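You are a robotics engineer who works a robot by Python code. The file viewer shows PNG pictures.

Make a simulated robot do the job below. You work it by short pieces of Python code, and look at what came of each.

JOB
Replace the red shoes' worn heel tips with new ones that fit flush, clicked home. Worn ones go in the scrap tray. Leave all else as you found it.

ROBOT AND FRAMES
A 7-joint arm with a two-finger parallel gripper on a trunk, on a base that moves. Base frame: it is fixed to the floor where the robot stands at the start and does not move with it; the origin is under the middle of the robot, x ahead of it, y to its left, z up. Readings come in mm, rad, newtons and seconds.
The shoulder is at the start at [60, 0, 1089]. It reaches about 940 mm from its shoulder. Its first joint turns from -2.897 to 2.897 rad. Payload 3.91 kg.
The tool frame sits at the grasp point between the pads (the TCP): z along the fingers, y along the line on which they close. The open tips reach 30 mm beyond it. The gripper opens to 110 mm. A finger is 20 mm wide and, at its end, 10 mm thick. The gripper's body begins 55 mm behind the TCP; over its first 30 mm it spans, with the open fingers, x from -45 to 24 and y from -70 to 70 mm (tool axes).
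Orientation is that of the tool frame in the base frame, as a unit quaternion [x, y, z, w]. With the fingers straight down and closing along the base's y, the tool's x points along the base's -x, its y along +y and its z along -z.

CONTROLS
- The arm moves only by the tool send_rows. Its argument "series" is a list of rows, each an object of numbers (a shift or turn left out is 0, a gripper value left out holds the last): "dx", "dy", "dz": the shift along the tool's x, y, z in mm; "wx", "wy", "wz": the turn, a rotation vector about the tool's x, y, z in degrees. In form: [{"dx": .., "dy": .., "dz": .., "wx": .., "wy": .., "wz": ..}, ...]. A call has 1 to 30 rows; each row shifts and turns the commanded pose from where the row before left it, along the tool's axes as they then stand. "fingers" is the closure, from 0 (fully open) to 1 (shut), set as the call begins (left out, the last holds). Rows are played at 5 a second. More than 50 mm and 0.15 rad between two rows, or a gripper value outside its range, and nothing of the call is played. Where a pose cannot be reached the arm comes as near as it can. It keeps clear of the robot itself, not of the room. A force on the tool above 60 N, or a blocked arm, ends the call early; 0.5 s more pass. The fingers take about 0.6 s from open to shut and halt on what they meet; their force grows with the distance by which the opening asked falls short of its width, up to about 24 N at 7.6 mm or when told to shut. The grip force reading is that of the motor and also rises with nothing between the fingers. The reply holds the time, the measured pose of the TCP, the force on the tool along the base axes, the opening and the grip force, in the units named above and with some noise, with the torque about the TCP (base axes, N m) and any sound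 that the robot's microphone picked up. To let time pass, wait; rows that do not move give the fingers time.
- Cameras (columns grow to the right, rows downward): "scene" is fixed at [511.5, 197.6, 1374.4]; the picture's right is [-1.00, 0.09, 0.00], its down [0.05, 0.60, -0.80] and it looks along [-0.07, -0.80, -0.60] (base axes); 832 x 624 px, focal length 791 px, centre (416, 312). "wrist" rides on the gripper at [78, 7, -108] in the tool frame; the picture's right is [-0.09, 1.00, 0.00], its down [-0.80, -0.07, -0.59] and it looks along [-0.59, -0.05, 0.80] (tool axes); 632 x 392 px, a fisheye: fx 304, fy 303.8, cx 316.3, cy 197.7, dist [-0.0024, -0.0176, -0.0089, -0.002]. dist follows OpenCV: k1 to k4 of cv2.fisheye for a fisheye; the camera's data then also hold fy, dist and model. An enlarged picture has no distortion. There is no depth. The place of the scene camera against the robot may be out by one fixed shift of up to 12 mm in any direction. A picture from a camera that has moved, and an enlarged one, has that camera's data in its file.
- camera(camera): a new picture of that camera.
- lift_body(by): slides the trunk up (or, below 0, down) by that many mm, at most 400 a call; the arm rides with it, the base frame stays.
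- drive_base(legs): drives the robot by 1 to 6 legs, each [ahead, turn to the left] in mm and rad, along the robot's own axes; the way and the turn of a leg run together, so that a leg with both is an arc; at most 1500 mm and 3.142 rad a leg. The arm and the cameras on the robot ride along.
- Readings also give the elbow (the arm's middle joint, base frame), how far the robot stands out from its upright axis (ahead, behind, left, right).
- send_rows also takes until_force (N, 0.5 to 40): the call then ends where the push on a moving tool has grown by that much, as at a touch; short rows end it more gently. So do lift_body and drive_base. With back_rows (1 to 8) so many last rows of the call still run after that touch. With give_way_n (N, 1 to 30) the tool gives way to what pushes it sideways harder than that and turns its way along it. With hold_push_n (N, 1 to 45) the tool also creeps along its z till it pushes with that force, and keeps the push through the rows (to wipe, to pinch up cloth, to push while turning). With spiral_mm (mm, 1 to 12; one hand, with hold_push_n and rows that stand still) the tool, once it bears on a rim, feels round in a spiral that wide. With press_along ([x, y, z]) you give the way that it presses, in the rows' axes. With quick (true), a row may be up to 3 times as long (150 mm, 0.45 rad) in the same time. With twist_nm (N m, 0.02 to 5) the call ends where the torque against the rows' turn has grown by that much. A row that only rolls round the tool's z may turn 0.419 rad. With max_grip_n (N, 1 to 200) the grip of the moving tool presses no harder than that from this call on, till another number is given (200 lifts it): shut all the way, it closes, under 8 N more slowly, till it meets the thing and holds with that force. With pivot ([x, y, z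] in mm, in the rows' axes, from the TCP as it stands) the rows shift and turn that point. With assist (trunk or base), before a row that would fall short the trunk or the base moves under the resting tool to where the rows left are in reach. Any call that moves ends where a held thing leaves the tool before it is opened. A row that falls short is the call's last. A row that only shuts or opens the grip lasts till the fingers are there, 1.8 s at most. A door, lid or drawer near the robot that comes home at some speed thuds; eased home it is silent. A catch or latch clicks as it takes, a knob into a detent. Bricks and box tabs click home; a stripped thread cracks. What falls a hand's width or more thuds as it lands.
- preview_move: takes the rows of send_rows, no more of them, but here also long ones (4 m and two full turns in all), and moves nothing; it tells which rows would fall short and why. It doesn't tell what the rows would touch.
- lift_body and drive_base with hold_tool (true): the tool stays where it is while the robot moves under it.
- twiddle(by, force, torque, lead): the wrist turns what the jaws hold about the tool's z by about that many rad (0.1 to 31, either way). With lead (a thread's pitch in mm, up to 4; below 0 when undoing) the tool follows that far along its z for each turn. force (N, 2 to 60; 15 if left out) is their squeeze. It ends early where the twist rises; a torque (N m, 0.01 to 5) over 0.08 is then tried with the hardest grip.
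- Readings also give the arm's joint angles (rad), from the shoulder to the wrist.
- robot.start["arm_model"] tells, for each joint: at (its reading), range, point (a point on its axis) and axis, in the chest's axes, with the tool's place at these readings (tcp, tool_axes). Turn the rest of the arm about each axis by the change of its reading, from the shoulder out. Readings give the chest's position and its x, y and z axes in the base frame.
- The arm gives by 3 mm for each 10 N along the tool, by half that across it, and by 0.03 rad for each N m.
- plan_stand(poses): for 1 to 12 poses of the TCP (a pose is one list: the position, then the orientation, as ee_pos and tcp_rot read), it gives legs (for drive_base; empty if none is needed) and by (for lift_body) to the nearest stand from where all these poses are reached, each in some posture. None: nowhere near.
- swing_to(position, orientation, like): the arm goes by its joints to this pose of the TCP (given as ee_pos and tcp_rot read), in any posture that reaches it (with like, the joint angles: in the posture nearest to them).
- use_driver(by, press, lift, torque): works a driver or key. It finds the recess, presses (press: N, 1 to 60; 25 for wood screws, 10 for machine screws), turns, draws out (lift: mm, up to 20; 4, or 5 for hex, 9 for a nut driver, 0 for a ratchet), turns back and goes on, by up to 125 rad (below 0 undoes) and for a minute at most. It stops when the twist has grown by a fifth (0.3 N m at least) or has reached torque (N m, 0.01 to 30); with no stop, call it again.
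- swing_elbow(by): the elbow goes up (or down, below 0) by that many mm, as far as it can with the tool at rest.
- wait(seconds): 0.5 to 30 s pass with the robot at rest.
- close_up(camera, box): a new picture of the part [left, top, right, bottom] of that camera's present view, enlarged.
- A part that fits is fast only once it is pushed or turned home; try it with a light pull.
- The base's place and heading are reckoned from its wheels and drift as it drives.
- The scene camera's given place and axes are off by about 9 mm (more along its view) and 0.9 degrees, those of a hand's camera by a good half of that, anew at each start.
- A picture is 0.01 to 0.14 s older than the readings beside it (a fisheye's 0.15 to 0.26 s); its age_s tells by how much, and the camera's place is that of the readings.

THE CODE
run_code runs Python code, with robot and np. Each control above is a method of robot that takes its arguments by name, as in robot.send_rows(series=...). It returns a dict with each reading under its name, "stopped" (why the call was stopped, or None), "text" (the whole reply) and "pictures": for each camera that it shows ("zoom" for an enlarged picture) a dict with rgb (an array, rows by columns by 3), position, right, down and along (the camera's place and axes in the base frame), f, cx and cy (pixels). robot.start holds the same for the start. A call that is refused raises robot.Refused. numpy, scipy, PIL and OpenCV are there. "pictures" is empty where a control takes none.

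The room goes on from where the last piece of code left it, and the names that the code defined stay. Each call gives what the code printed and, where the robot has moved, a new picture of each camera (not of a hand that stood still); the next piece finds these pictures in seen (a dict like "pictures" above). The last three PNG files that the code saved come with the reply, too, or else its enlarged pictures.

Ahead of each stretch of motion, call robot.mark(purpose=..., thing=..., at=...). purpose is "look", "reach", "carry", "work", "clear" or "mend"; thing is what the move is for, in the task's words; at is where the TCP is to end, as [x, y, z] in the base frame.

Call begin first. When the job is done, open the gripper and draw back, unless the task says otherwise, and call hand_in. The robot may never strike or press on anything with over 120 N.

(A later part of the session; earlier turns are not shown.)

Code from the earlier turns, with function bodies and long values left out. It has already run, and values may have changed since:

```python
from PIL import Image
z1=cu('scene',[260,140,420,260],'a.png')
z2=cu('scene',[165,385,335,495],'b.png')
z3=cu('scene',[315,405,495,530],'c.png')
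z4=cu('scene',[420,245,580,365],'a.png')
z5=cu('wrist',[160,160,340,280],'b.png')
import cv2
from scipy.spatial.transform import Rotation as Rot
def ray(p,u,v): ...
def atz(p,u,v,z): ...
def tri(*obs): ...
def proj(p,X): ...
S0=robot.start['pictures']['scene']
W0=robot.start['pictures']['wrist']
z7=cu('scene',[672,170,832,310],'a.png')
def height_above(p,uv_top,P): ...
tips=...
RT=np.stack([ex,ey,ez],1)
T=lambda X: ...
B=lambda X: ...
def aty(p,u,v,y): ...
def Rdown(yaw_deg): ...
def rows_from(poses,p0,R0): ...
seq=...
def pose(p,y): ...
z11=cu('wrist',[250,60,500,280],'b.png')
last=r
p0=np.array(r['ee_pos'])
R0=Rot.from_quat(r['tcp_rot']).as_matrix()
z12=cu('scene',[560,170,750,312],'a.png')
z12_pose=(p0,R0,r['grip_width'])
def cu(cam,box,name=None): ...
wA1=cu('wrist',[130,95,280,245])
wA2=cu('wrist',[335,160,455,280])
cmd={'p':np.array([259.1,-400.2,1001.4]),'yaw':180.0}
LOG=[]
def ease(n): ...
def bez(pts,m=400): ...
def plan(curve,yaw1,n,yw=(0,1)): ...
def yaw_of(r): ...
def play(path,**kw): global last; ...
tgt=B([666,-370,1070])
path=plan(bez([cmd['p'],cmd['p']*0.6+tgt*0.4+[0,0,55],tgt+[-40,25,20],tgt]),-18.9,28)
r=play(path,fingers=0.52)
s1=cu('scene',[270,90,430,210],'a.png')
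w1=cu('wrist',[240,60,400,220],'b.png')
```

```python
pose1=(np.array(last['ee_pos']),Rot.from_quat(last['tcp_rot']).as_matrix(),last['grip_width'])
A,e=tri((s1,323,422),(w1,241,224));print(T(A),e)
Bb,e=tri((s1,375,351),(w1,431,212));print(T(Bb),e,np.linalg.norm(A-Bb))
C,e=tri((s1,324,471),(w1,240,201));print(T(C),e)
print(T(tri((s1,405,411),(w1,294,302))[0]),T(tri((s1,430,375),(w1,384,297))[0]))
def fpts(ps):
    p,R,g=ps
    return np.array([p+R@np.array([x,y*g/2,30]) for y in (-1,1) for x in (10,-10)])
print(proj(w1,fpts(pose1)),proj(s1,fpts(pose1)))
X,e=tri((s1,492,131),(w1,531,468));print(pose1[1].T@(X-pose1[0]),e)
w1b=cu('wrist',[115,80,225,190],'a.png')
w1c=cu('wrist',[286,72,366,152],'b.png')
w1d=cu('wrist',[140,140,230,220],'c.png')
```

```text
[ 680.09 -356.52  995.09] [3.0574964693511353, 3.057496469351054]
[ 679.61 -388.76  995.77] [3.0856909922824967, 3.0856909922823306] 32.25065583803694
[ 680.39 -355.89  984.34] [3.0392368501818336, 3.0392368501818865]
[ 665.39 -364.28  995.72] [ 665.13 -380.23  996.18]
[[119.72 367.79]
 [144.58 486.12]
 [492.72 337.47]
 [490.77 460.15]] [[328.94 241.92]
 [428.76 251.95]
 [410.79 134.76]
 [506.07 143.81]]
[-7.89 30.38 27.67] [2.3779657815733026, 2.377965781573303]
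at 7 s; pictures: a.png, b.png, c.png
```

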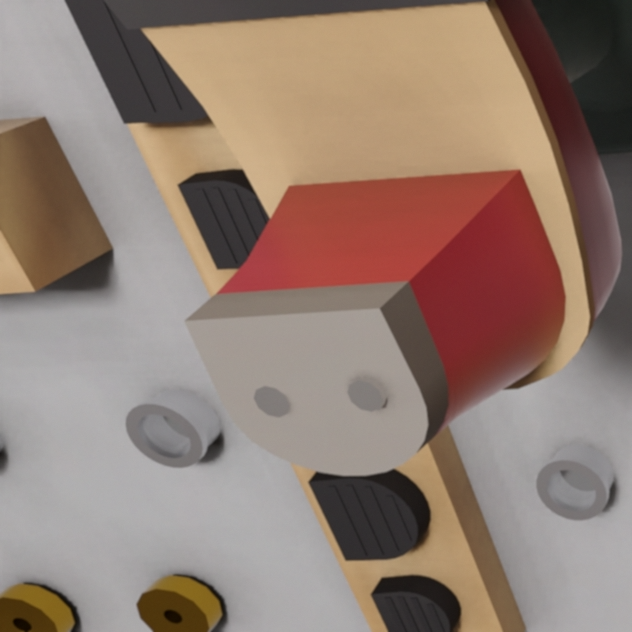

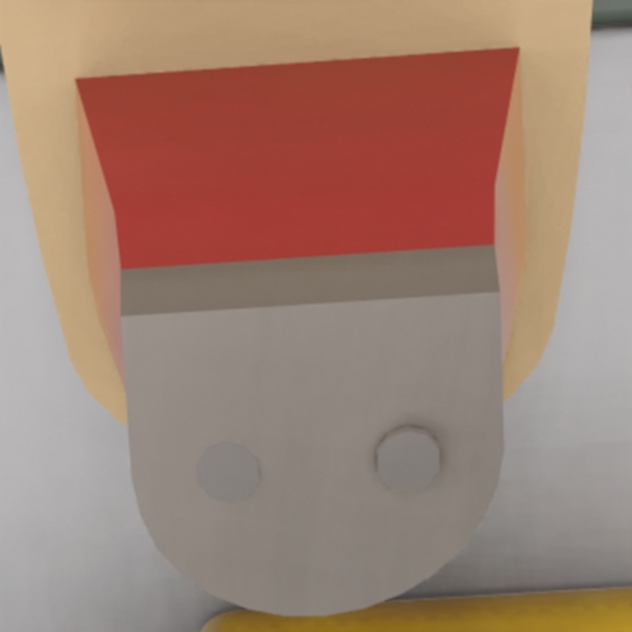

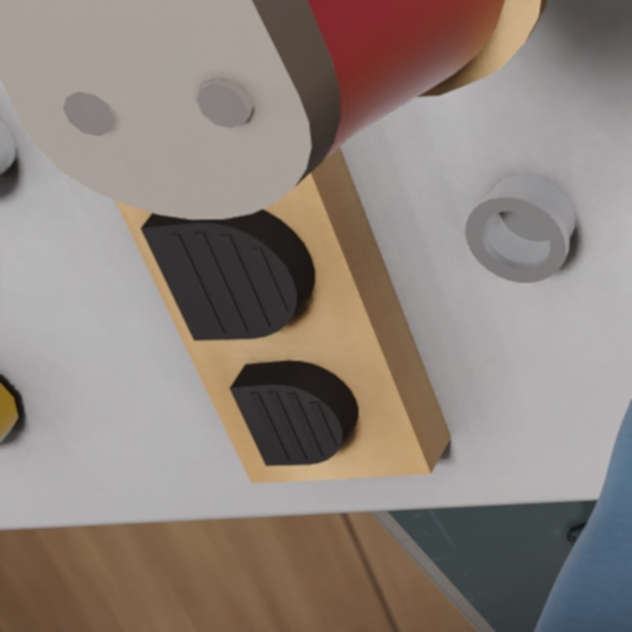

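```python
W1=seen['wrist']
def camR(p): return np.stack([p['right'],p['down'],p['along']],1)
Rs=Rot.from_quat(robot.start['tcp_rot']).as_matrix()
for p,(pp,RR) in [(W0,(np.array(robot.start['ee_pos']),Rs)),(wA1,z12_pose[:2]),(w1,pose1[:2]),(W1,pose1[:2]),(w1c,pose1[:2])]:
    print(p['position'],RR.T@(p['position']-pp),np.degrees(Rot.from_matrix(RR.T@camR(p)).as_rotvec()),p['f'],p['cx'],p['cy'])
w1e=cu('wrist',[240,140,300,200],'a.png')
w1f=cu('wrist',[360,130,420,190],'b.png')
s1b=cu('scene',[305,90,385,150],'c.png')
```

```text
[  60.8 -392.8 1110.6] [  77.38    8.35 -109.1 ] [-27.59 -30.24  91.61] 304.0 316.3 197.7
[ 179.8 -393.5 1110. ] [  79.26    6.38 -109.  ] [-27.53 -30.31  91.6 ] 1012.6 753.6 431.9
[ 581.6 -594.6 1177.6] [  78.03    5.96 -108.1 ] [-27.47 -30.3   91.57] 1085.7 300.6 547.7
[ 581.6 -594.6 1177.6] [  78.03    5.96 -108.1 ] [-27.47 -30.3   91.57] 304.0 316.3 197.7
[ 581.6 -594.6 1177.6] [  78.03    5.96 -108.1 ] [-27.47 -30.3   91.57] 2159.7 241.0 959.0
at 7 s; pictures: a.png, b.png, c.png
```

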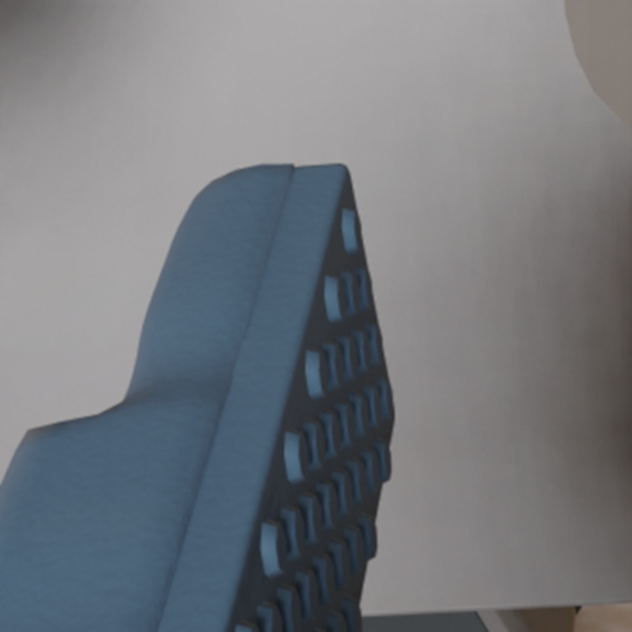

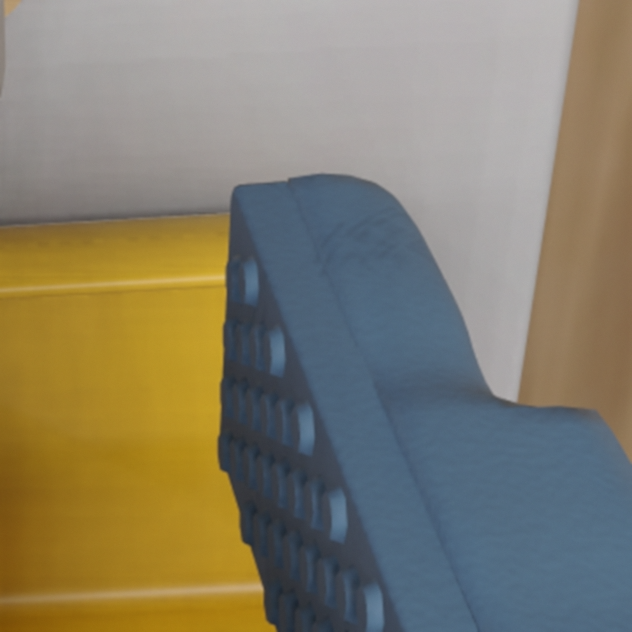

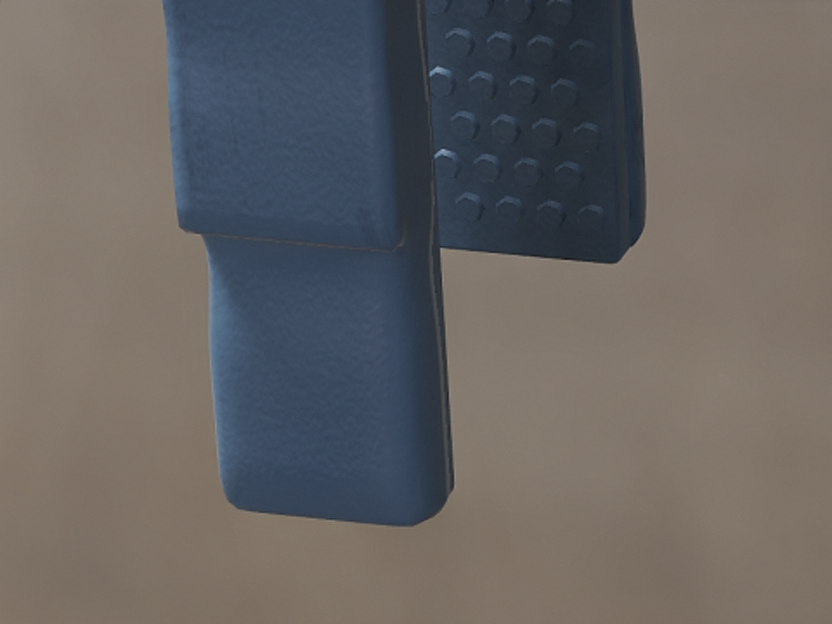

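```python
Image.fromarray(wA2['rgb']).save('a.png')
w1g=cu('wrist',[130,240,250,330],'b.png')
w1h=cu('wrist',[420,225,540,315],'c.png')
```

```text
at 7 s; pictures: a.png, b.png, c.png
```

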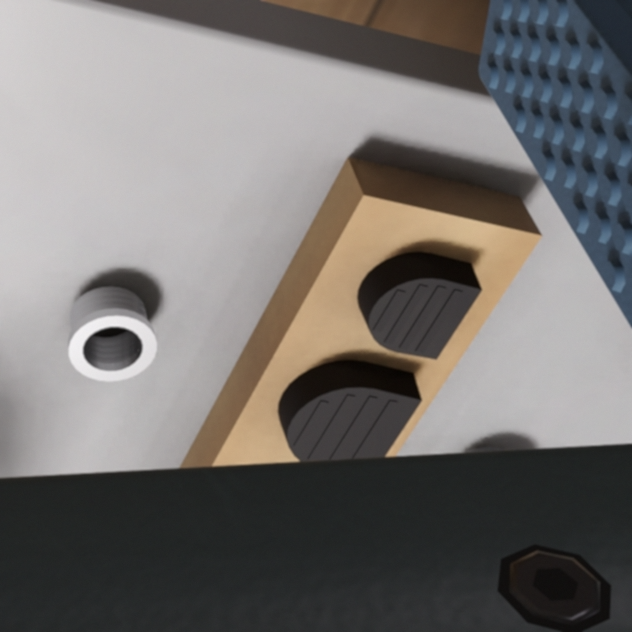

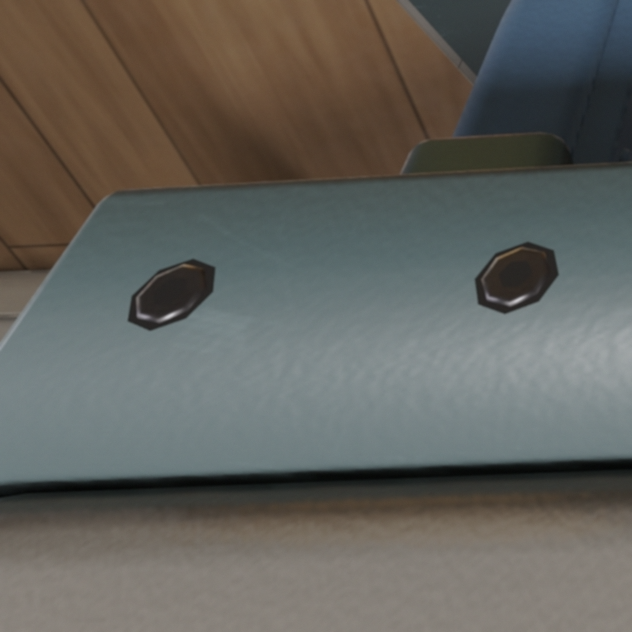

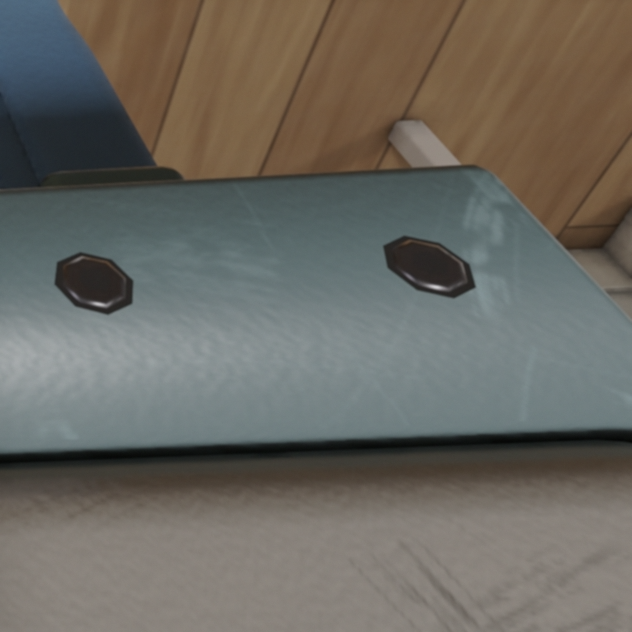

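```python
from scipy.optimize import least_squares
o_n=np.array([78.,7,-108.3]);R_n=Rot.from_rotvec(np.radians([-27.53,-30.28,91.59])).as_matrix()
def tool_from_cam(p):
    U,_,V=np.linalg.svd(camR(p));Rt=U@V@R_n.T;return np.array(p['position'])-Rt@o_n,Rt
ST={}
def add_station(k,wp,ee,g,sig=0.6):
    pt,Rt=tool_from_cam(wp);ST[k]=dict(p=(pt*0.6+np.array(ee)*0.4),R=Rt,g=g,sig=sig)
add_station('0',W0,robot.start['ee_pos'],109.7,2.0)
add_station('A',wA2,z12_pose[0],109.7)
add_station('1',w1,pose1[0],52.3)
# obs: (cam, station, pic, u, v, point, sigma px); point: ('f',sx,sy) finger corner, ('b',i) bolt, or name
OBS=[]
def ob(cam,st,p,u,v,pt,s=1.5):OBS.append((cam,st,{k:x for k,x in p.items() if k!='rgb'},u,v,pt,s))
ob('w','0',z5,240,97,('f',1,-1));ob('w','0',z5,270,199,('f',-1,-1),2.5)
ob('w','0',z11,414,270,('f',1,1));ob('w','0',z11,402,340,('f',-1,1),2.5)
ob('w','A',wA2,478,76,('f',-1,1),3)
ob('w','1',w1e,347,163,('f',1,-1),3);ob('w','1',w1e,394,415,('f',-1,-1),8)
ob('w','1',w1f,232,185,('f',1,1),3)
ob('s','0',z7,344,229,('f',-1,-1),2);ob('s','0',z7,432,225,('f',1,-1),2);ob('s','0',z7,576,524,('f',-1,1),3)
ob('s','A',z12,189,254,('f',-1,-1),2);ob('s','A',z12,276,250,('f',1,-1),2);ob('s','A',z12,353,556,('f',-1,1),3)
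ob('s','1',s1b,619,264,('f',-1,1),3);ob('s','1',s1b,454,490,('f',-1,-1),4)
ob('w','1',w1g,171.5,295,('b',0,-1));ob('w','1',w1g,516.5,277.5,('b',1,-1));ob('w','1',w1h,94,283,('b',1,1));ob('w','1',w1h,429.5,266.5,('b',0,1))
for n,(ps,a,b),(pw,c,d) in [('H2A',(s1,323,422),(w1c,121,316)),('H2B',(s1,375,351),(w1c,499,292)),('H2C',(s1,324,471),(w1c,121,268)),('H2D',(z1,353,409),(w1c,77,79)),
  ('H2n1',(s1,405,411),(w1c,228,472)),('H2n2',(s1,430,375),(w1c,408,462)),
  ('H1A',(z1,149,471),(w1b,187,320)),('H1B',(z1,213,380),(w1b,381,308)),('H1C',(z1,151,524),(w1b,219,293)),('H1n1',(z1,242,456),(w1b,272,402)),('H1n2',(z1,274,412),(w1b,366,394)),
  ('T5p',(z3,320,334),(w1d,142,228)),('T5m',(z3,481,364),(w1d,194,339)),('T6p',(z3,559,367),(w1d,230,387)),('T6m',(z3,687,390),(w1d,265,464)),
  ('R1',(z3,739,495),(w1d,253,483)),('R2',(z3,787,301),(w1d,430,474)),('bush',(z3,504,104),(w1d,518,238))]:
    ob('s',None,ps,a,b,n);ob('w','1',pw,c,d,n)
for n,u,v in [('R1',541,235),('R2',364,195),('T6m',481,289),('T6p',437,358),('T5m',421,398),('bush',113,348)]:ob('w','A',wA2,u,v,n)
def bundle(verbose=True):
    global CAL,PT,SP
    names=sorted({o[5] for o in OBS if isinstance(o[5],str)});sts=list(ST)
    x0=np.r_[np.zeros(12),[9.5,0.5,30, 24,-63,50,25],np.zeros(6*len(sts)),np.concatenate([tri(*[(o[2],o[3],o[4]) for o in OBS if o[5]==n])[0] for n in names])]
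    def unpack(x):
        sp={k:(ST[k]['p']+x[19+6*i:22+6*i],Rot.from_rotvec(x[22+6*i:25+6*i]/1000).as_matrix()@ST[k]['R']) for i,k in enumerate(sts)}
        pts=dict(zip(names,x[19+6*len(sts):].reshape(-1,3)))
        cal=dict(sp=np.array(S0['position'])+x[:3],sR=Rot.from_rotvec(x[3:6]/1000).as_matrix()@camR(S0),wo=o_n+x[6:9],wR=Rot.from_rotvec(x[9:12]/1000).as_matrix()@R_n)
        return cal,sp,pts
    def res(x):
        cal,sp,pts=unpack(x);out=[]
        for cam,st,p,u,v,pt,s in OBS:
            if isinstance(pt,str):X=pts[pt]
            else:
                l=[pt[1]*x[12],pt[2]*(ST[st]['g']/2+x[13]),x[14]] if pt[0]=='f' else [x[15],pt[2]*x[17+pt[1]],x[16]]
                X=sp[st][0]+sp[st][1]@np.array(l)
            if cam=='s':c=cal['sR'].T@(X-cal['sp'])
            else:c=cal['wR'].T@(sp[st][1].T@(X-sp[st][0])-cal['wo'])
            out+=[(p['cx']+p['f']*c[0]/c[2]-u)/s,(p['cy']+p['f']*c[1]/c[2]-v)/s]
        out+=list(x[:3]/9)+list(x[3:6]/12)+list(x[6:9]/3.5)+list(x[9:12]/6)
        out+=[(x[12]-9.5)/0.7,(x[13]-0.5)/0.5,(x[14]-30)/0.5,(x[15]-24)/1,(x[16]+63)/5]
        for i,k in enumerate(sts):out+=list(x[19+6*i:22+6*i]/ST[k]['sig'])+list(x[22+6*i:25+6*i]/(2*ST[k]['sig']))
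        for grp in LEVEL:
            g=[pts[n][2] for n in grp if n in pts]
            out+=[(a-np.mean(g))/0.15 for a in g]
        return np.array(out)
    s=least_squares(res,x0,loss='soft_l1');CAL,SP,PT=unpack(s.x)
    if verbose:
        print('scene',s.x[:6],'wrist',s.x[6:12],'fing',s.x[12:19],'cost',s.cost)
        for i,k in enumerate(sts):print(k,s.x[19+6*i:25+6*i],T(SP[k][0]))
        for n in names:print(n,T(PT[n]))
        rr=s.fun[:2*len(OBS)].reshape(-1,2)
        for o,e in zip(OBS,rr):
            if np.abs(e).max()>1.8:print('resid',o[0],o[1],o[5],e)
LEVEL=[['H2A','H2B','H1A','H1B'],['T5p','T5m','T6p','T6m','T1p','T1m','T2p','T2m','T3p','T3m','T4p','T4m'],['R1','R2']]
bundle()
```

```text
scene [ -1.89 -15.6   -5.1    4.41  -1.89  -2.87] wrist [-0.32 -5.88  3.23  3.1   2.06 -5.78] fing [  9.87   0.89  29.95  24.   -64.36  45.58  25.  ] cost 12.990097590444183
0 [ 0.85  0.04 -0.36 -0.68 -0.06  0.  ] [ 261.5  -333.34 1001.63]
A [ 0.18  0.05 -0.07  0.08  0.06 -0.14] [ 374.09 -294.47 1001.37]
1 [-0.25 -0.01  0.12  0.03  0.04  0.37] [ 664.18 -367.88 1069.79]
H1A [ 679.55 -232.97  995.1 ]
H1B [ 679.21 -264.8   995.17]
H1C [ 680.01 -232.54  984.39]
H1n1 [ 664.99 -240.55  995.66]
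H1n2 [ 664.91 -256.55  995.32]
H2A [ 677.9  -352.47  995.12]
H2B [ 677.42 -384.42  995.12]
H2C [ 678.39 -352.01  984.48]
H2D [ 684.02 -345.97  942.08]
H2n1 [ 663.28 -360.31  995.4 ]
H2n2 [ 663.02 -376.21  995.52]
R1 [ 478.33 -107.97  817.13]
R2 [ 477.68 -157.43  817.18]
T5m [ 531.02 -118.77  827.41]
T5p [ 562.89 -119.12  827.39]
T6m [ 491.52 -121.58  827.44]
T6p [ 516.26 -121.63  827.4 ]
bush [ 545.51 -200.77  813.92]
at 7 s; pictures: none, as the robot has not moved
```

```python
def cor(p,st=None):
    q=dict(p)
    if st is None: R=CAL['sR'];q['position']=CAL['sp']
    else:
        pt,Rt=SP[st] if isinstance(st,str) else st
        R=Rt@CAL['wR'];q['position']=pt+Rt@CAL['wo']
    q['right'],q['down'],q['along']=R.T
    return q
def ortho(p,c,z,half=25,sc=6,rot=0):
    n=int(2*half*sc);g=(np.arange(n)+0.5)/sc-half
    U,V=np.meshgrid(g,-g);a=np.radians(rot)
    X=np.stack([c[0]+U*np.cos(a)-V*np.sin(a),c[1]+U*np.sin(a)+V*np.cos(a),np.full_like(U,z)],-1).reshape(-1,3)@RT.T
    uv=proj(p,X).reshape(n,n,2).astype(np.float32)
    im=cv2.remap(p['rgb'],uv[...,0]-0.5,uv[...,1]-0.5,cv2.INTER_CUBIC)
    return im
print('heel2 apex',T(atz(cor(w1c,'1'),310,615,995.1)))
for k,(p,a,b,c,d) in tips.items():
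    A=T(atz(cor(p),*a,827.4));Bb=T(atz(cor(p),*b,827.4));print(k,A,Bb,np.linalg.norm(A-Bb),(A+Bb)/2)
ims=[ortho(cor(z1),(663.2,-368.4),995.1,rot=-0.75),ortho(cor(z1),(664.9,-248.8),995.1,rot=-0.75),ortho(cor(w1c,'1'),(663.2,-368.4),995.1,rot=-0.75),
ortho(cor(z3),(546.8,-133.4),827.4,rot=89.25),ortho(cor(z2),(751,-136),827.4,rot=89.25),ortho(cor(w1b,'1'),(664.9,-248.8),995.1,rot=-0.75)]
for im in ims:
    cv2.rectangle(im,(int((25-14.5)*6),int((25-16)*6)),(int((25+14.5)*6),int((25+16)*6)),(0,255,0),1)
Image.fromarray(np.vstack([np.hstack(ims[:3]),np.hstack(ims[3:])])).save('a.png')
```

```text
heel2 apex [ 648.45 -366.67  995.1 ]
1 [ 767.64 -121.25  827.4 ] [ 735.55 -121.06  827.4 ] 32.08632009367701 [ 751.59 -121.15  827.4 ]
2 [ 717.81 -117.03  827.4 ] [ 677.83 -116.92  827.4 ] 39.97755409182737 [ 697.82 -116.98  827.4 ]
3 [ 660.57 -123.38  827.4 ] [ 635.91 -123.34  827.4 ] 24.667449896966325 [ 648.24 -123.36  827.4 ]
4 [ 620.76 -115.9   827.4 ] [ 580.95 -115.7   827.4 ] 39.81093684459088 [ 600.85 -115.8   827.4 ]
5 [ 562.98 -118.96  827.4 ] [ 530.97 -118.91  827.4 ] 32.011620809701654 [ 546.97 -118.94  827.4 ]
6 [ 516.27 -121.66  827.4 ] [ 491.36 -121.8   827.4 ] 24.903372368735024 [ 503.81 -121.73  827.4 ]
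at 7 s; pictures: a.png
```

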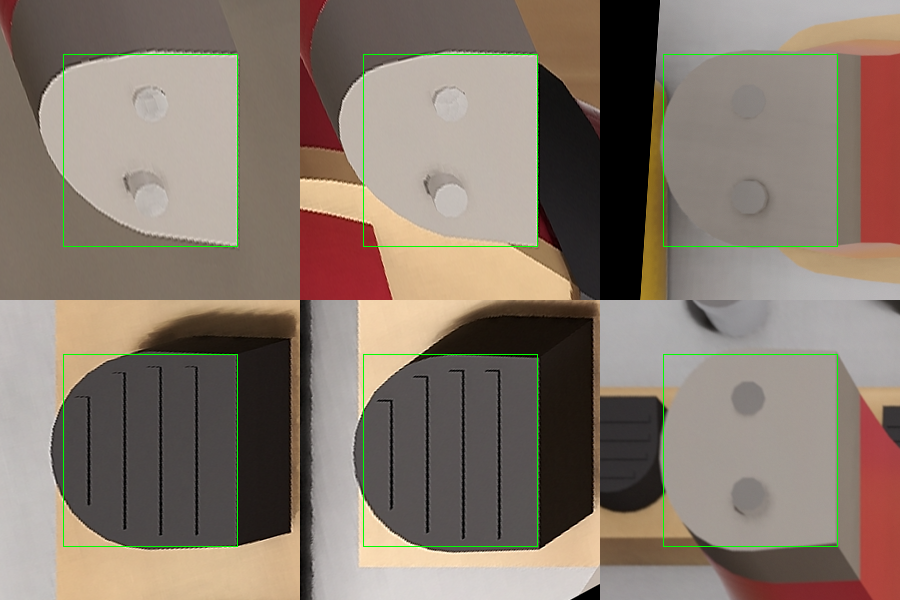

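```python
Rt=SP['1'][1];cmd['p']=SP['1'][0].copy();cmd['yaw']=np.degrees(np.arctan2(Rt[1,0],Rt[0,0]));print(cmd,np.degrees(T(Rt[:,2])))
YH=-19.6
H2=np.array([662.3,-368.25]);H1=np.array([664.0,-248.7])
tgt=B([*H2,1016])
robot.mark(purpose='reach',thing='worn heel tip of the far red shoe',at=[float(a) for a in tgt])
r=play(plan(bez([cmd['p'],tgt+[0,0,30],tgt]),YH,6,(0,0.6)))
s2=cu('scene',[285,115,415,212],'a.png')
w2=cu('wrist',[270,115,390,235],'b.png')
add_station('2',w2,r['ee_pos'],r['grip_width']);print(T(tool_from_cam(w2)[0]))
```

```text
{'p': array([ 509.21, -563.19, 1069.79]), 'yaw': np.float64(-18.72607856022566)} [ -0.21   0.01 -57.3 ]
clock: 9.1
ee_pos: [507.2, -565.5, 1015.2]
tcp_rot: [0.985, -0.172, -0.002, -0.001]
wrist_force: [-0.1, 1.0, -0.9]
moment: [0.01, 0.01, 0.02]
grip_width: 52.3
grip_force: 0.1
joint angles: [0.737, 0.949, -0.658, 1.061, 0.541, 1.292, 2.166]
elbow: [403.4, -236.4, 1287.5]
joints allow a turn about the tool's z of: [0.873, -5.76]
trunk travel left (down, up): [-534.0, 76.0]
robot x, y, heading: [112.2, -1.6, 0.003]
stands out: [486.0, 250.0, 258.0, 627.0]
chest position: [117.0, -0.7, 1088.9]
chest axes: [[1.0, 0.0035, 0.0], [-0.0035, 1.0, 0.0002], [0.0, -0.0002, 1.0]]
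T meas [ 663.03 -370.72 1015.2 ] T cmd [ 662.3  -368.25 1016.  ] yaw -19.81 zaxis(T) deg [-0.24  0.08] F(T) [-0.42  0.91 -0.9 ] stopped None
[ 662.06 -369.06 1015.73]
at 9 s; pictures: scene, wrist, a.png, b.png
```

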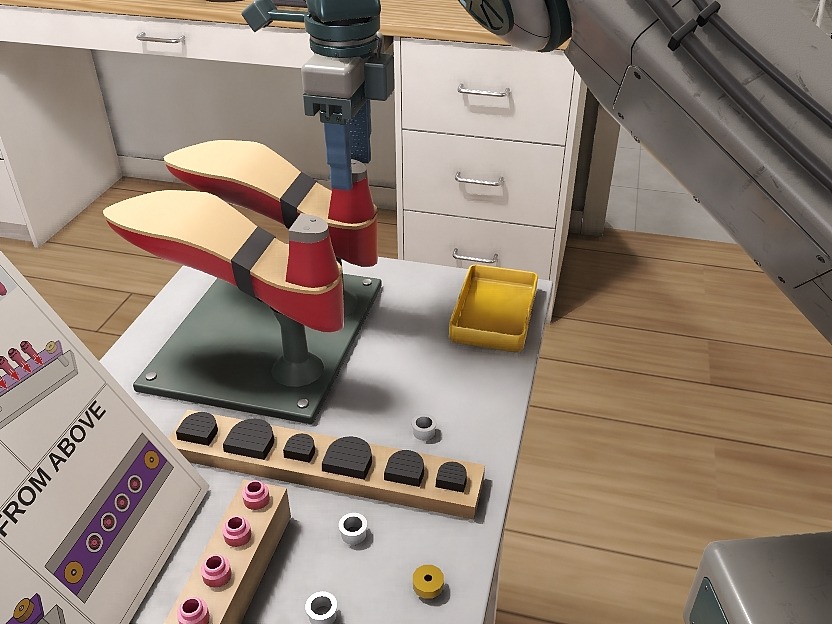

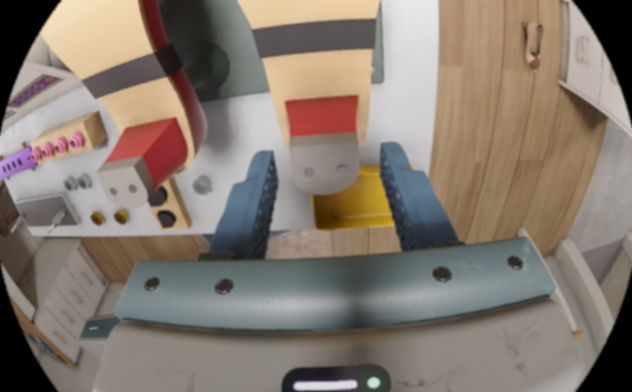

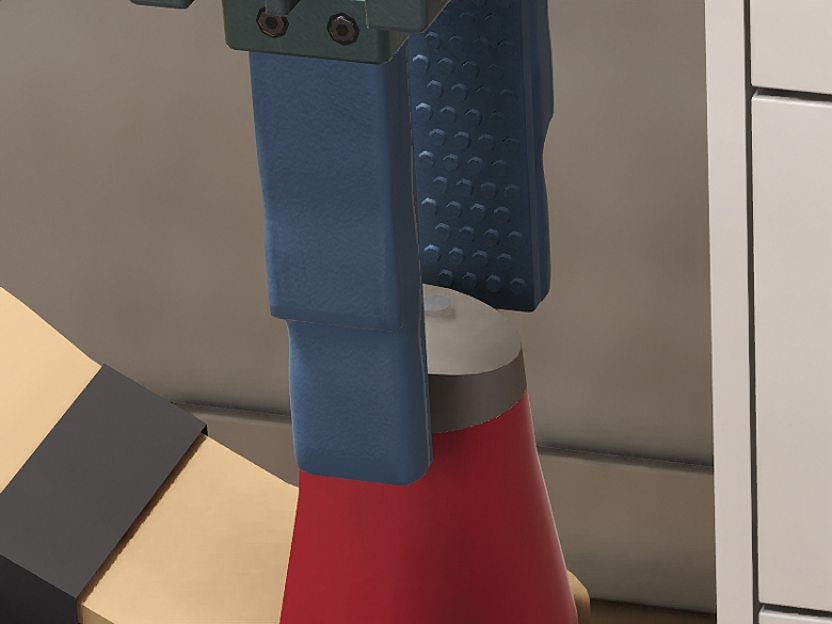

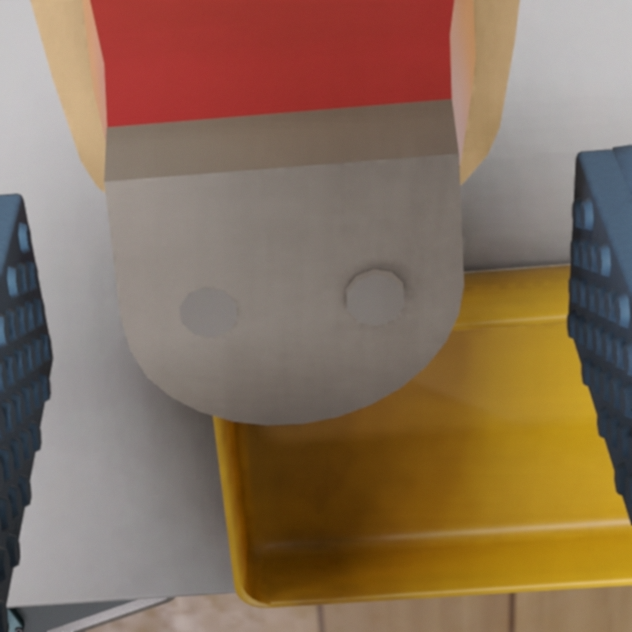

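```python
for n,u,v in [('H2A',105,181),('H2B',458,153),('H2C',106,126),('H2n1',210,312),('H2n2',375,297)]:ob('w','2',w2,u,v,n)
ob('w','2',w2,22,194,('f',1,-1));ob('w','2',w2,577,152,('f',1,1))
ob('s','2',s2,532,311,('f',-1,1),2);ob('s','2',s2,431,460,('f',-1,-1),3)
bundle()
for n in ('H2A','H2B','H2C'):print(n,SP['2'][1].T@(PT[n]-SP['2'][0]))
w2b=cu('wrist',[85,110,215,240],'a.png')
```

```text
scene [ -1.83 -15.73  -5.51   4.1   -1.72  -3.01] wrist [-0.47 -5.87  3.24  3.18  2.52 -5.67] fing [  9.8    0.82  29.95  23.99 -64.41  45.48  24.94] cost 17.900437699332038
0 [ 0.92  0.08 -0.35 -0.92 -0.02 -0.12] [ 261.56 -333.29 1001.64]
A [ 0.17  0.   -0.09  0.03  0.1  -0.15] [ 374.1  -294.51 1001.34]
1 [-0.29 -0.1  -0.01  0.2   0.09  0.77] [ 664.17 -367.98 1069.66]
2 [ 0.03  0.13  0.16 -0.09 -0.06 -0.33] [ 662.44 -369.59 1015.68]
H1A [ 679.44 -233.06  994.99]
H1B [ 679.11 -264.89  995.07]
H1C [ 679.91 -232.63  984.29]
H1n1 [ 664.88 -240.65  995.55]
H1n2 [ 664.81 -256.65  995.21]
H2A [ 677.8  -352.56  995.02]
H2B [ 677.39 -384.45  995.01]
H2C [ 678.31 -352.02  984.46]
H2D [ 683.95 -346.04  942.01]
H2n1 [ 663.21 -360.44  995.29]
H2n2 [ 663.07 -376.3   995.26]
R1 [ 478.31 -108.13  817.06]
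R2 [ 477.66 -157.58  817.11]
T5m [ 530.98 -118.93  827.34]
T5p [ 562.83 -119.27  827.32]
T6m [ 491.49 -121.73  827.37]
T6p [ 516.22 -121.79  827.33]
bush [ 545.47 -200.91  813.85]
H2A [ 15.16 -17.26  20.62]
H2B [15.19 14.64 20.64]
H2C [ 15.68 -17.8   31.18]
at 9 s; pictures: a.png
```

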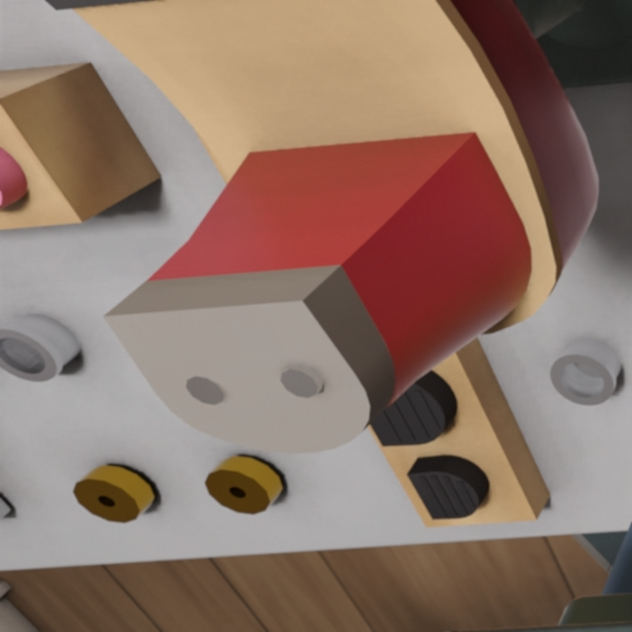

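```python
for n,u,v in [('H1A',105,316),('H1B',304,300),('H1C',148,280),('H1n1',205,390),('H1n2',300,383),('R1',427,527),('R2',536,518),('bush',583,377)]:ob('w','2',w2b,u,v,n)
cmd['p']=SP['2'][0].copy()
tgt=B([662.4,-368.35,1015.7])
robot.mark(purpose='reach',thing='worn heel tip of the far red shoe',at=[float(a) for a in tgt])
r=play([(tgt,YH)]*3,fingers=1.0)
s3=cu('scene',[285,115,415,212],'a.png')
w3=cu('wrist',[270,115,390,235],'b.png');print(T(tool_from_cam(w3)[0]))
add_station('3',w3,r['ee_pos'],r['grip_width'])
```

```text
clock: 9.7
ee_pos: [508.3, -563.6, 1015.3]
tcp_rot: [0.985, -0.173, -0.003, -0.001]
wrist_force: [-2.2, 1.0, -0.6]
mean force: [-1.5, 0.59, 0.1]
moment: [-0.03, 0.04, 0.0]
grip_width: 32.4
grip_force: 24.3
joint angles: [0.733, 0.948, -0.658, 1.065, 0.539, 1.29, 2.168]
elbow: [406.8, -235.6, 1285.9]
joints allow a turn about the tool's z of: [0.873, -5.76]
trunk travel left (down, up): [-534.0, 76.0]
robot x, y, heading: [112.1, -1.6, 0.003]
stands out: [487.0, 250.0, 258.0, 626.0]
chest position: [116.9, -0.7, 1088.8]
chest axes: [[1.0, 0.0033, 0.0], [-0.0033, 1.0, 0.0002], [0.0, -0.0002, 1.0]]
T meas [ 663.46 -368.57 1015.3 ] T cmd [ 662.4  -368.35 1015.7 ] yaw -19.92 zaxis(T) deg [-0.36  0.06] F(T) [-2.41  0.23 -0.6 ] stopped None
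[ 662.82 -367.39 1015.24]
at 10 s; pictures: scene, wrist, a.png, b.png
```

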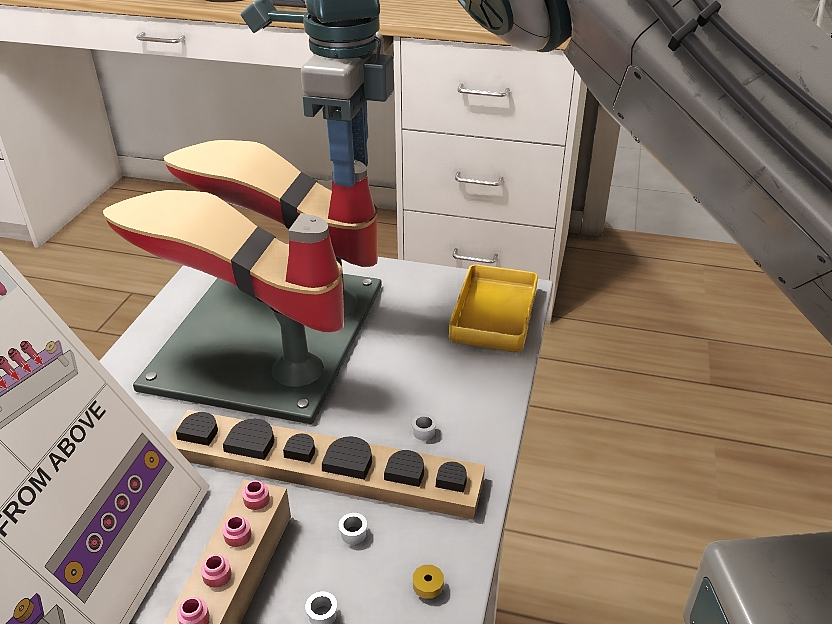

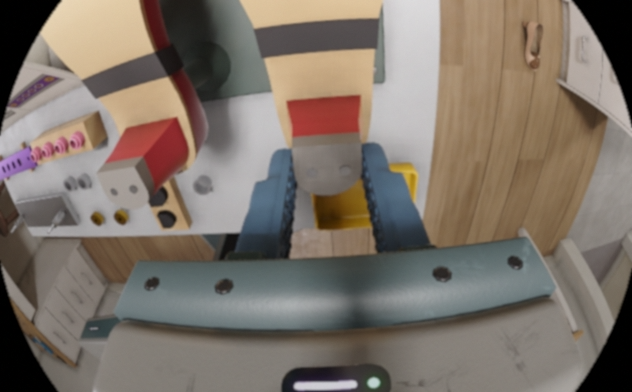

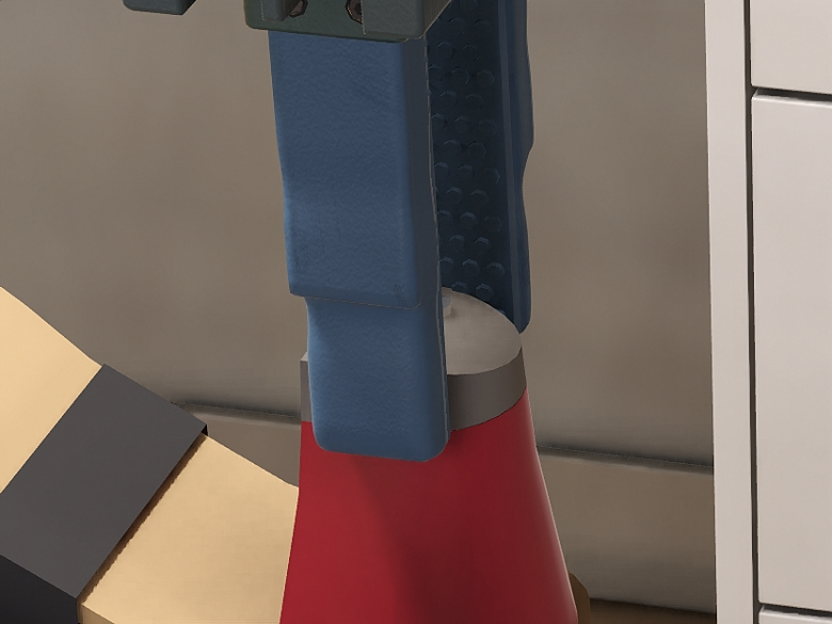

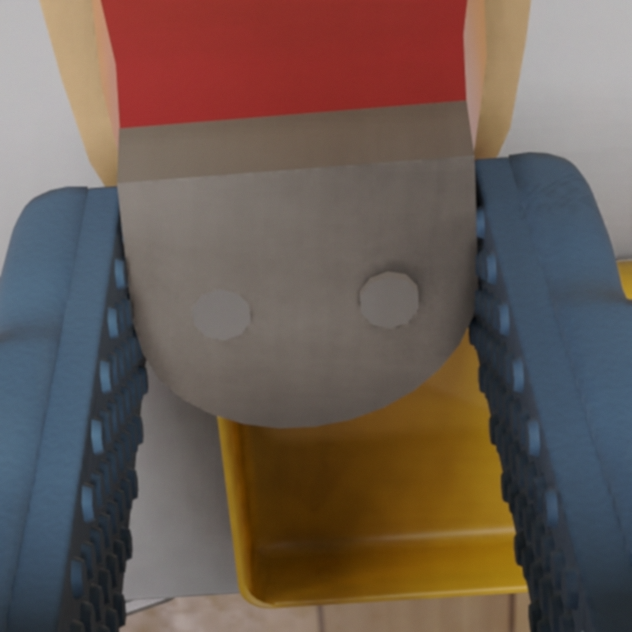

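```python
p=cmd['p'].copy()
dz=np.cumsum([2,2,2,2,2,2,3,4,5,5,5,4])
robot.mark(purpose='work',thing='pull the worn heel tip off the far red shoe',at=[float(a) for a in p+[0,0,dz[-1]]])
r=play([(p+[0,0,d],YH) for d in dz],until_force=38)
s4=cu('scene',[285,100,415,197],'a.png')
w4=cu('wrist',[270,90,390,210],'b.png');print(T(tool_from_cam(w4)[0]))
```

```text
clock: 12.5
ee_pos: [510.2, -563.2, 1054.4]
tcp_rot: [0.985, -0.172, -0.001, -0.001]
wrist_force: [0.2, -0.2, -0.2]
moment: [0.03, 0.03, -0.01]
grip_width: 32.4
grip_force: 24.3
joint angles: [0.74, 0.916, -0.67, 1.007, 0.524, 1.372, 2.187]
elbow: [398.3, -229.6, 1299.0]
joints allow a turn about the tool's z of: [0.873, -5.76]
trunk travel left (down, up): [-534.0, 76.0]
robot x, y, heading: [112.2, -1.6, 0.003]
stands out: [488.0, 250.0, 258.0, 625.0]
chest position: [117.0, -0.6, 1088.9]
chest axes: [[1.0, 0.0034, 0.0], [-0.0034, 1.0, 0.0001], [0.0, -0.0001, 1.0]]
heard: pop
T meas [ 665.12 -367.57 1054.4 ] T cmd [ 662.4  -368.35 1053.7 ] yaw -19.81 zaxis(T) deg [-0.13  0.1 ] F(T) [ 0.25 -0.12 -0.2 ] stopped None
[ 663.55 -366.83 1055.13]
at 13 s; pictures: scene, wrist, a.png, b.png
```

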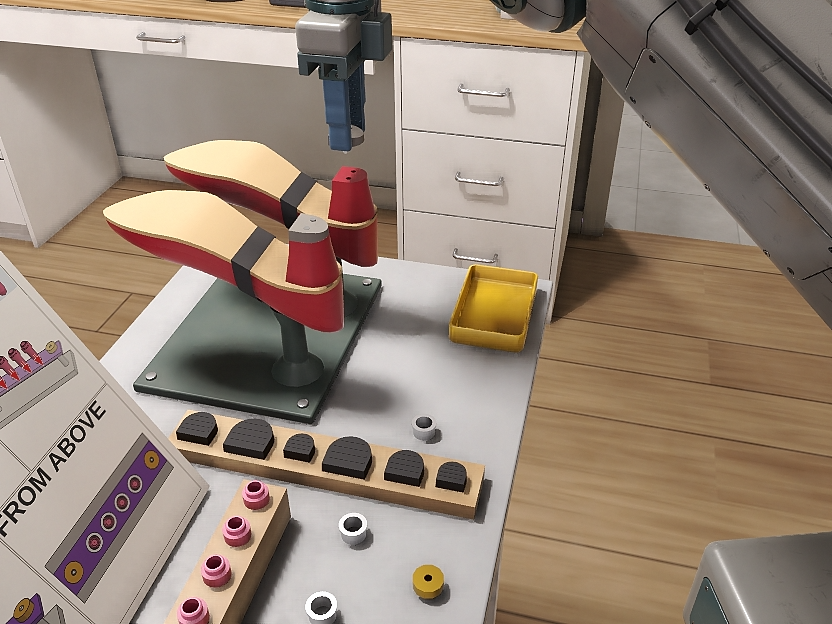

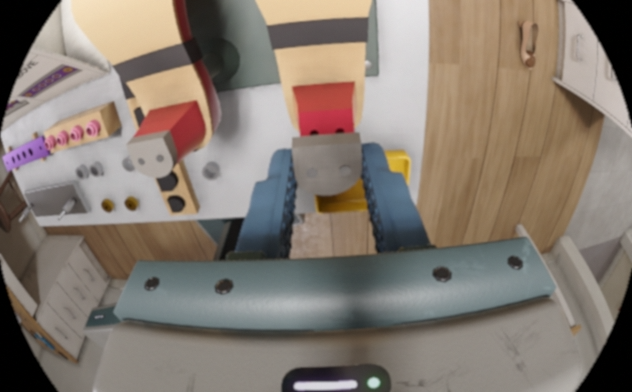

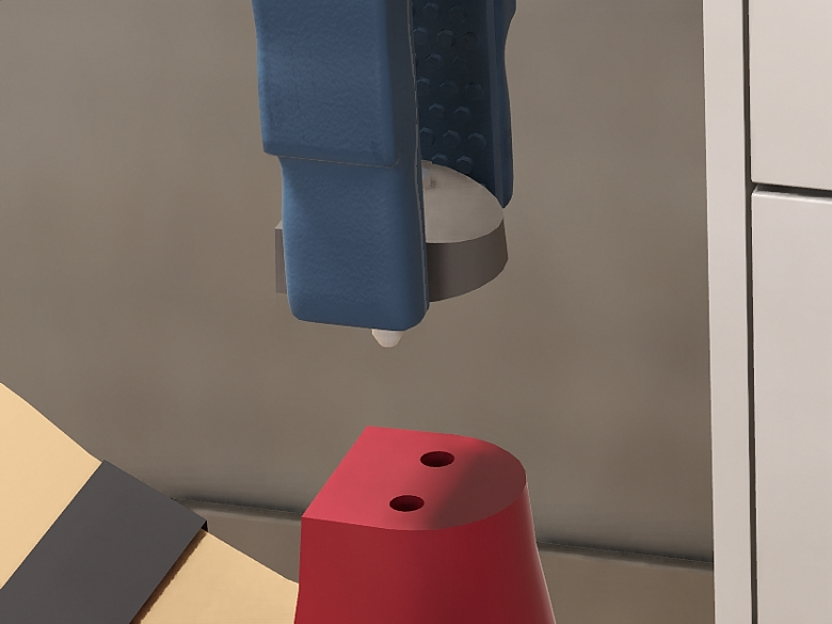

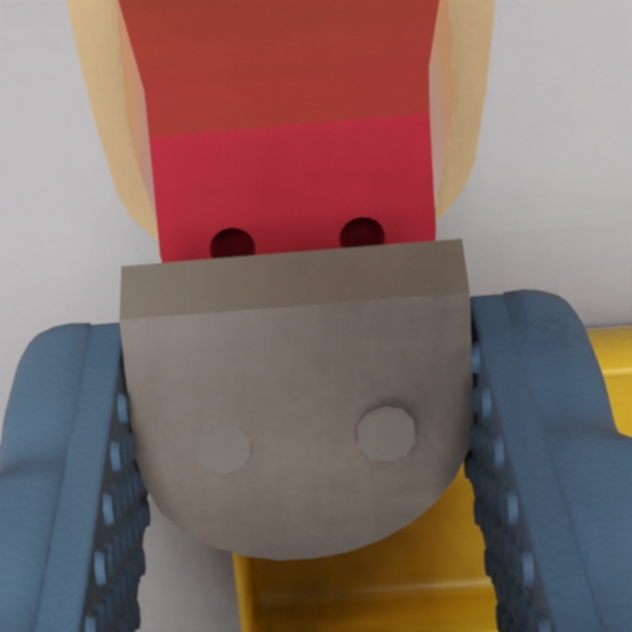

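```python
add_station('4',w4,last['ee_pos'],last['grip_width'])
for n,u,v in [('H2A',118,182),('H2B',473,155),('H2C',119,127),('H2n1',222,314),('H2n2',389,299),('H2E',466,101)]:ob('w','3',w3,u,v,n)
for n,u,v in [('H2C',149,135),('H2E',429,114),('H2h1',232.5,246.5),('H2h2',362,236)]:ob('w','4',w4,u,v,n)
for n,u,v in [('H2E',366,427),('H2h1',407,503),('H2h2',437,459)]:ob('s',None,s4,u,v,n)
ob('w','2',w2,451,99,'H2E');ob('w','1',w1c,494,245,'H2E')
ob('s','4',s4,429,305,('f',-1,-1),3);ob('s','3',s3,449,438,('f',-1,-1),3)
LEVEL.append(['H2C','H2E','H2h1','H2h2','H1C','H1E','H1h1','H1h2'])
bundle()
pt,Rt=SP['4']
X=aty(cor(s4),388,343,T(pt)[1]+8);print('peg end in tool',Rt.T@(B(X)-pt))
print('tray',[T(atz(cor(z4),*q,827)) for q in [(262,99),(616,146),(538,482),(147,420)]])
print('tray',[T(tri((cor(z4),*a),(cor(z5,'0'),*b))[0]) for a,b in [((535,476),(427,365)),((688,190),(67,218))]])
```

```text
scene [ -2.77 -15.41  -5.71   3.73  -2.32  -1.86] wrist [-0.39 -5.85  2.97  3.23  2.94 -5.5 ] fing [  9.8    0.87  29.96  23.97 -64.58  45.57  25.  ] cost 25.905871916752567
0 [ 1.04  0.05 -0.41 -0.75 -0.05  0.04] [ 261.68 -333.28 1001.58]
A [ 0.18 -0.02 -0.18 -0.02  0.16 -0.02] [ 374.12 -294.53 1001.26]
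1 [-0.22  0.16  0.04 -0.33 -0.44  2.64] [ 664.15 -367.71 1069.7 ]
2 [ 0.29  0.32  0.34  0.5   0.68 -2.33] [ 662.62 -369.33 1015.86]
3 [-0.43 -0.06  0.09 -0.03 -0.03 -0.06] [ 662.69 -368.05 1015.36]
4 [ 0.05 -0.4  -0.22 -0.   -0.08  0.19] [ 664.36 -367.49 1054.62]
H1A [ 679.28 -232.63  995.15]
H1B [ 678.99 -264.55  995.2 ]
H1C [ 679.78 -232.21  984.56]
H1n1 [ 664.79 -240.36  995.63]
H1n2 [ 664.65 -256.31  995.38]
H2A [ 677.93 -352.26  995.13]
H2B [ 677.53 -384.2   995.13]
H2C [ 678.45 -351.7   984.57]
H2D [ 684.09 -345.76  942.1 ]
H2E [ 677.92 -384.75  984.57]
H2h1 [ 663.31 -360.08  984.61]
H2h2 [ 663.15 -376.21  984.58]
H2n1 [ 663.29 -360.15  995.39]
H2n2 [ 663.23 -376.08  995.27]
R1 [ 478.19 -108.18  816.93]
R2 [ 477.66 -157.61  816.97]
T5m [ 530.89 -118.91  827.29]
T5p [ 562.73 -119.17  827.28]
T6m [ 491.4  -121.73  827.32]
T6p [ 516.13 -121.77  827.28]
bush [ 545.56 -200.96  813.65]
resid w 1 H2n2 [-0.02 -2.11]
peg end in tool [ 0.23 -8.1  41.61]
tray [array([ 548.8 , -466.67,  827.  ]), array([ 465.11, -466.42,  827.  ]), array([ 466.66, -338.51,  827.  ]), array([ 550.3 , -340.03,  827.  ])]
tray [array([ 467.49, -343.02,  824.52]), array([ 448.33, -493.78,  798.65])]
at 13 s; pictures: none, as the robot has not moved
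```

```python
cmd['p']=SP['4'][0].copy()
tgt=B([508,-424,847])
robot.mark(purpose='carry',thing='worn heel tip to the scrap tray',at=[float(a) for a in tgt])
r=play(plan(bez([cmd['p'],B([515,-420,1060]),B([508,-424,1010]),tgt]),YH,13))
s5=cu('scene',[420,230,580,365],'a.png')
w5=cu('wrist',[220,80,440,260],'b.png');print(T(tool_from_cam(w5)[0]))
```

```text
clock: 15.5
ee_pos: [341.7, -566.8, 845.6]
tcp_rot: [0.985, -0.172, -0.002, -0.001]
wrist_force: [-0.8, 0.0, 0.5]
moment: [0.0, -0.02, 0.0]
grip_width: 32.4
grip_force: 23.8
joint angles: [0.937, 1.018, -0.564, 1.477, 0.651, 0.841, 1.763]
elbow: [363.8, -283.9, 1263.7]
joints allow a turn about the tool's z of: [1.396, -5.76]
trunk travel left (down, up): [-534.0, 76.0]
robot x, y, heading: [112.2, -1.6, 0.003]
stands out: [320.0, 250.0, 258.0, 628.0]
chest position: [117.0, -0.7, 1088.9]
chest axes: [[1.0, 0.0035, -0.0001], [-0.0035, 1.0, 0.0002], [0.0001, -0.0002, 1.0]]
T meas [ 506.87 -425.56  845.6 ] T cmd [ 508. -424.  847.] yaw -19.81 zaxis(T) deg [-0.24  0.08] F(T) [-0.76 -0.26  0.5 ] stopped None
[ 506.16 -423.34  845.74]
at 16 s; pictures: scene, wrist, a.png, b.png
```

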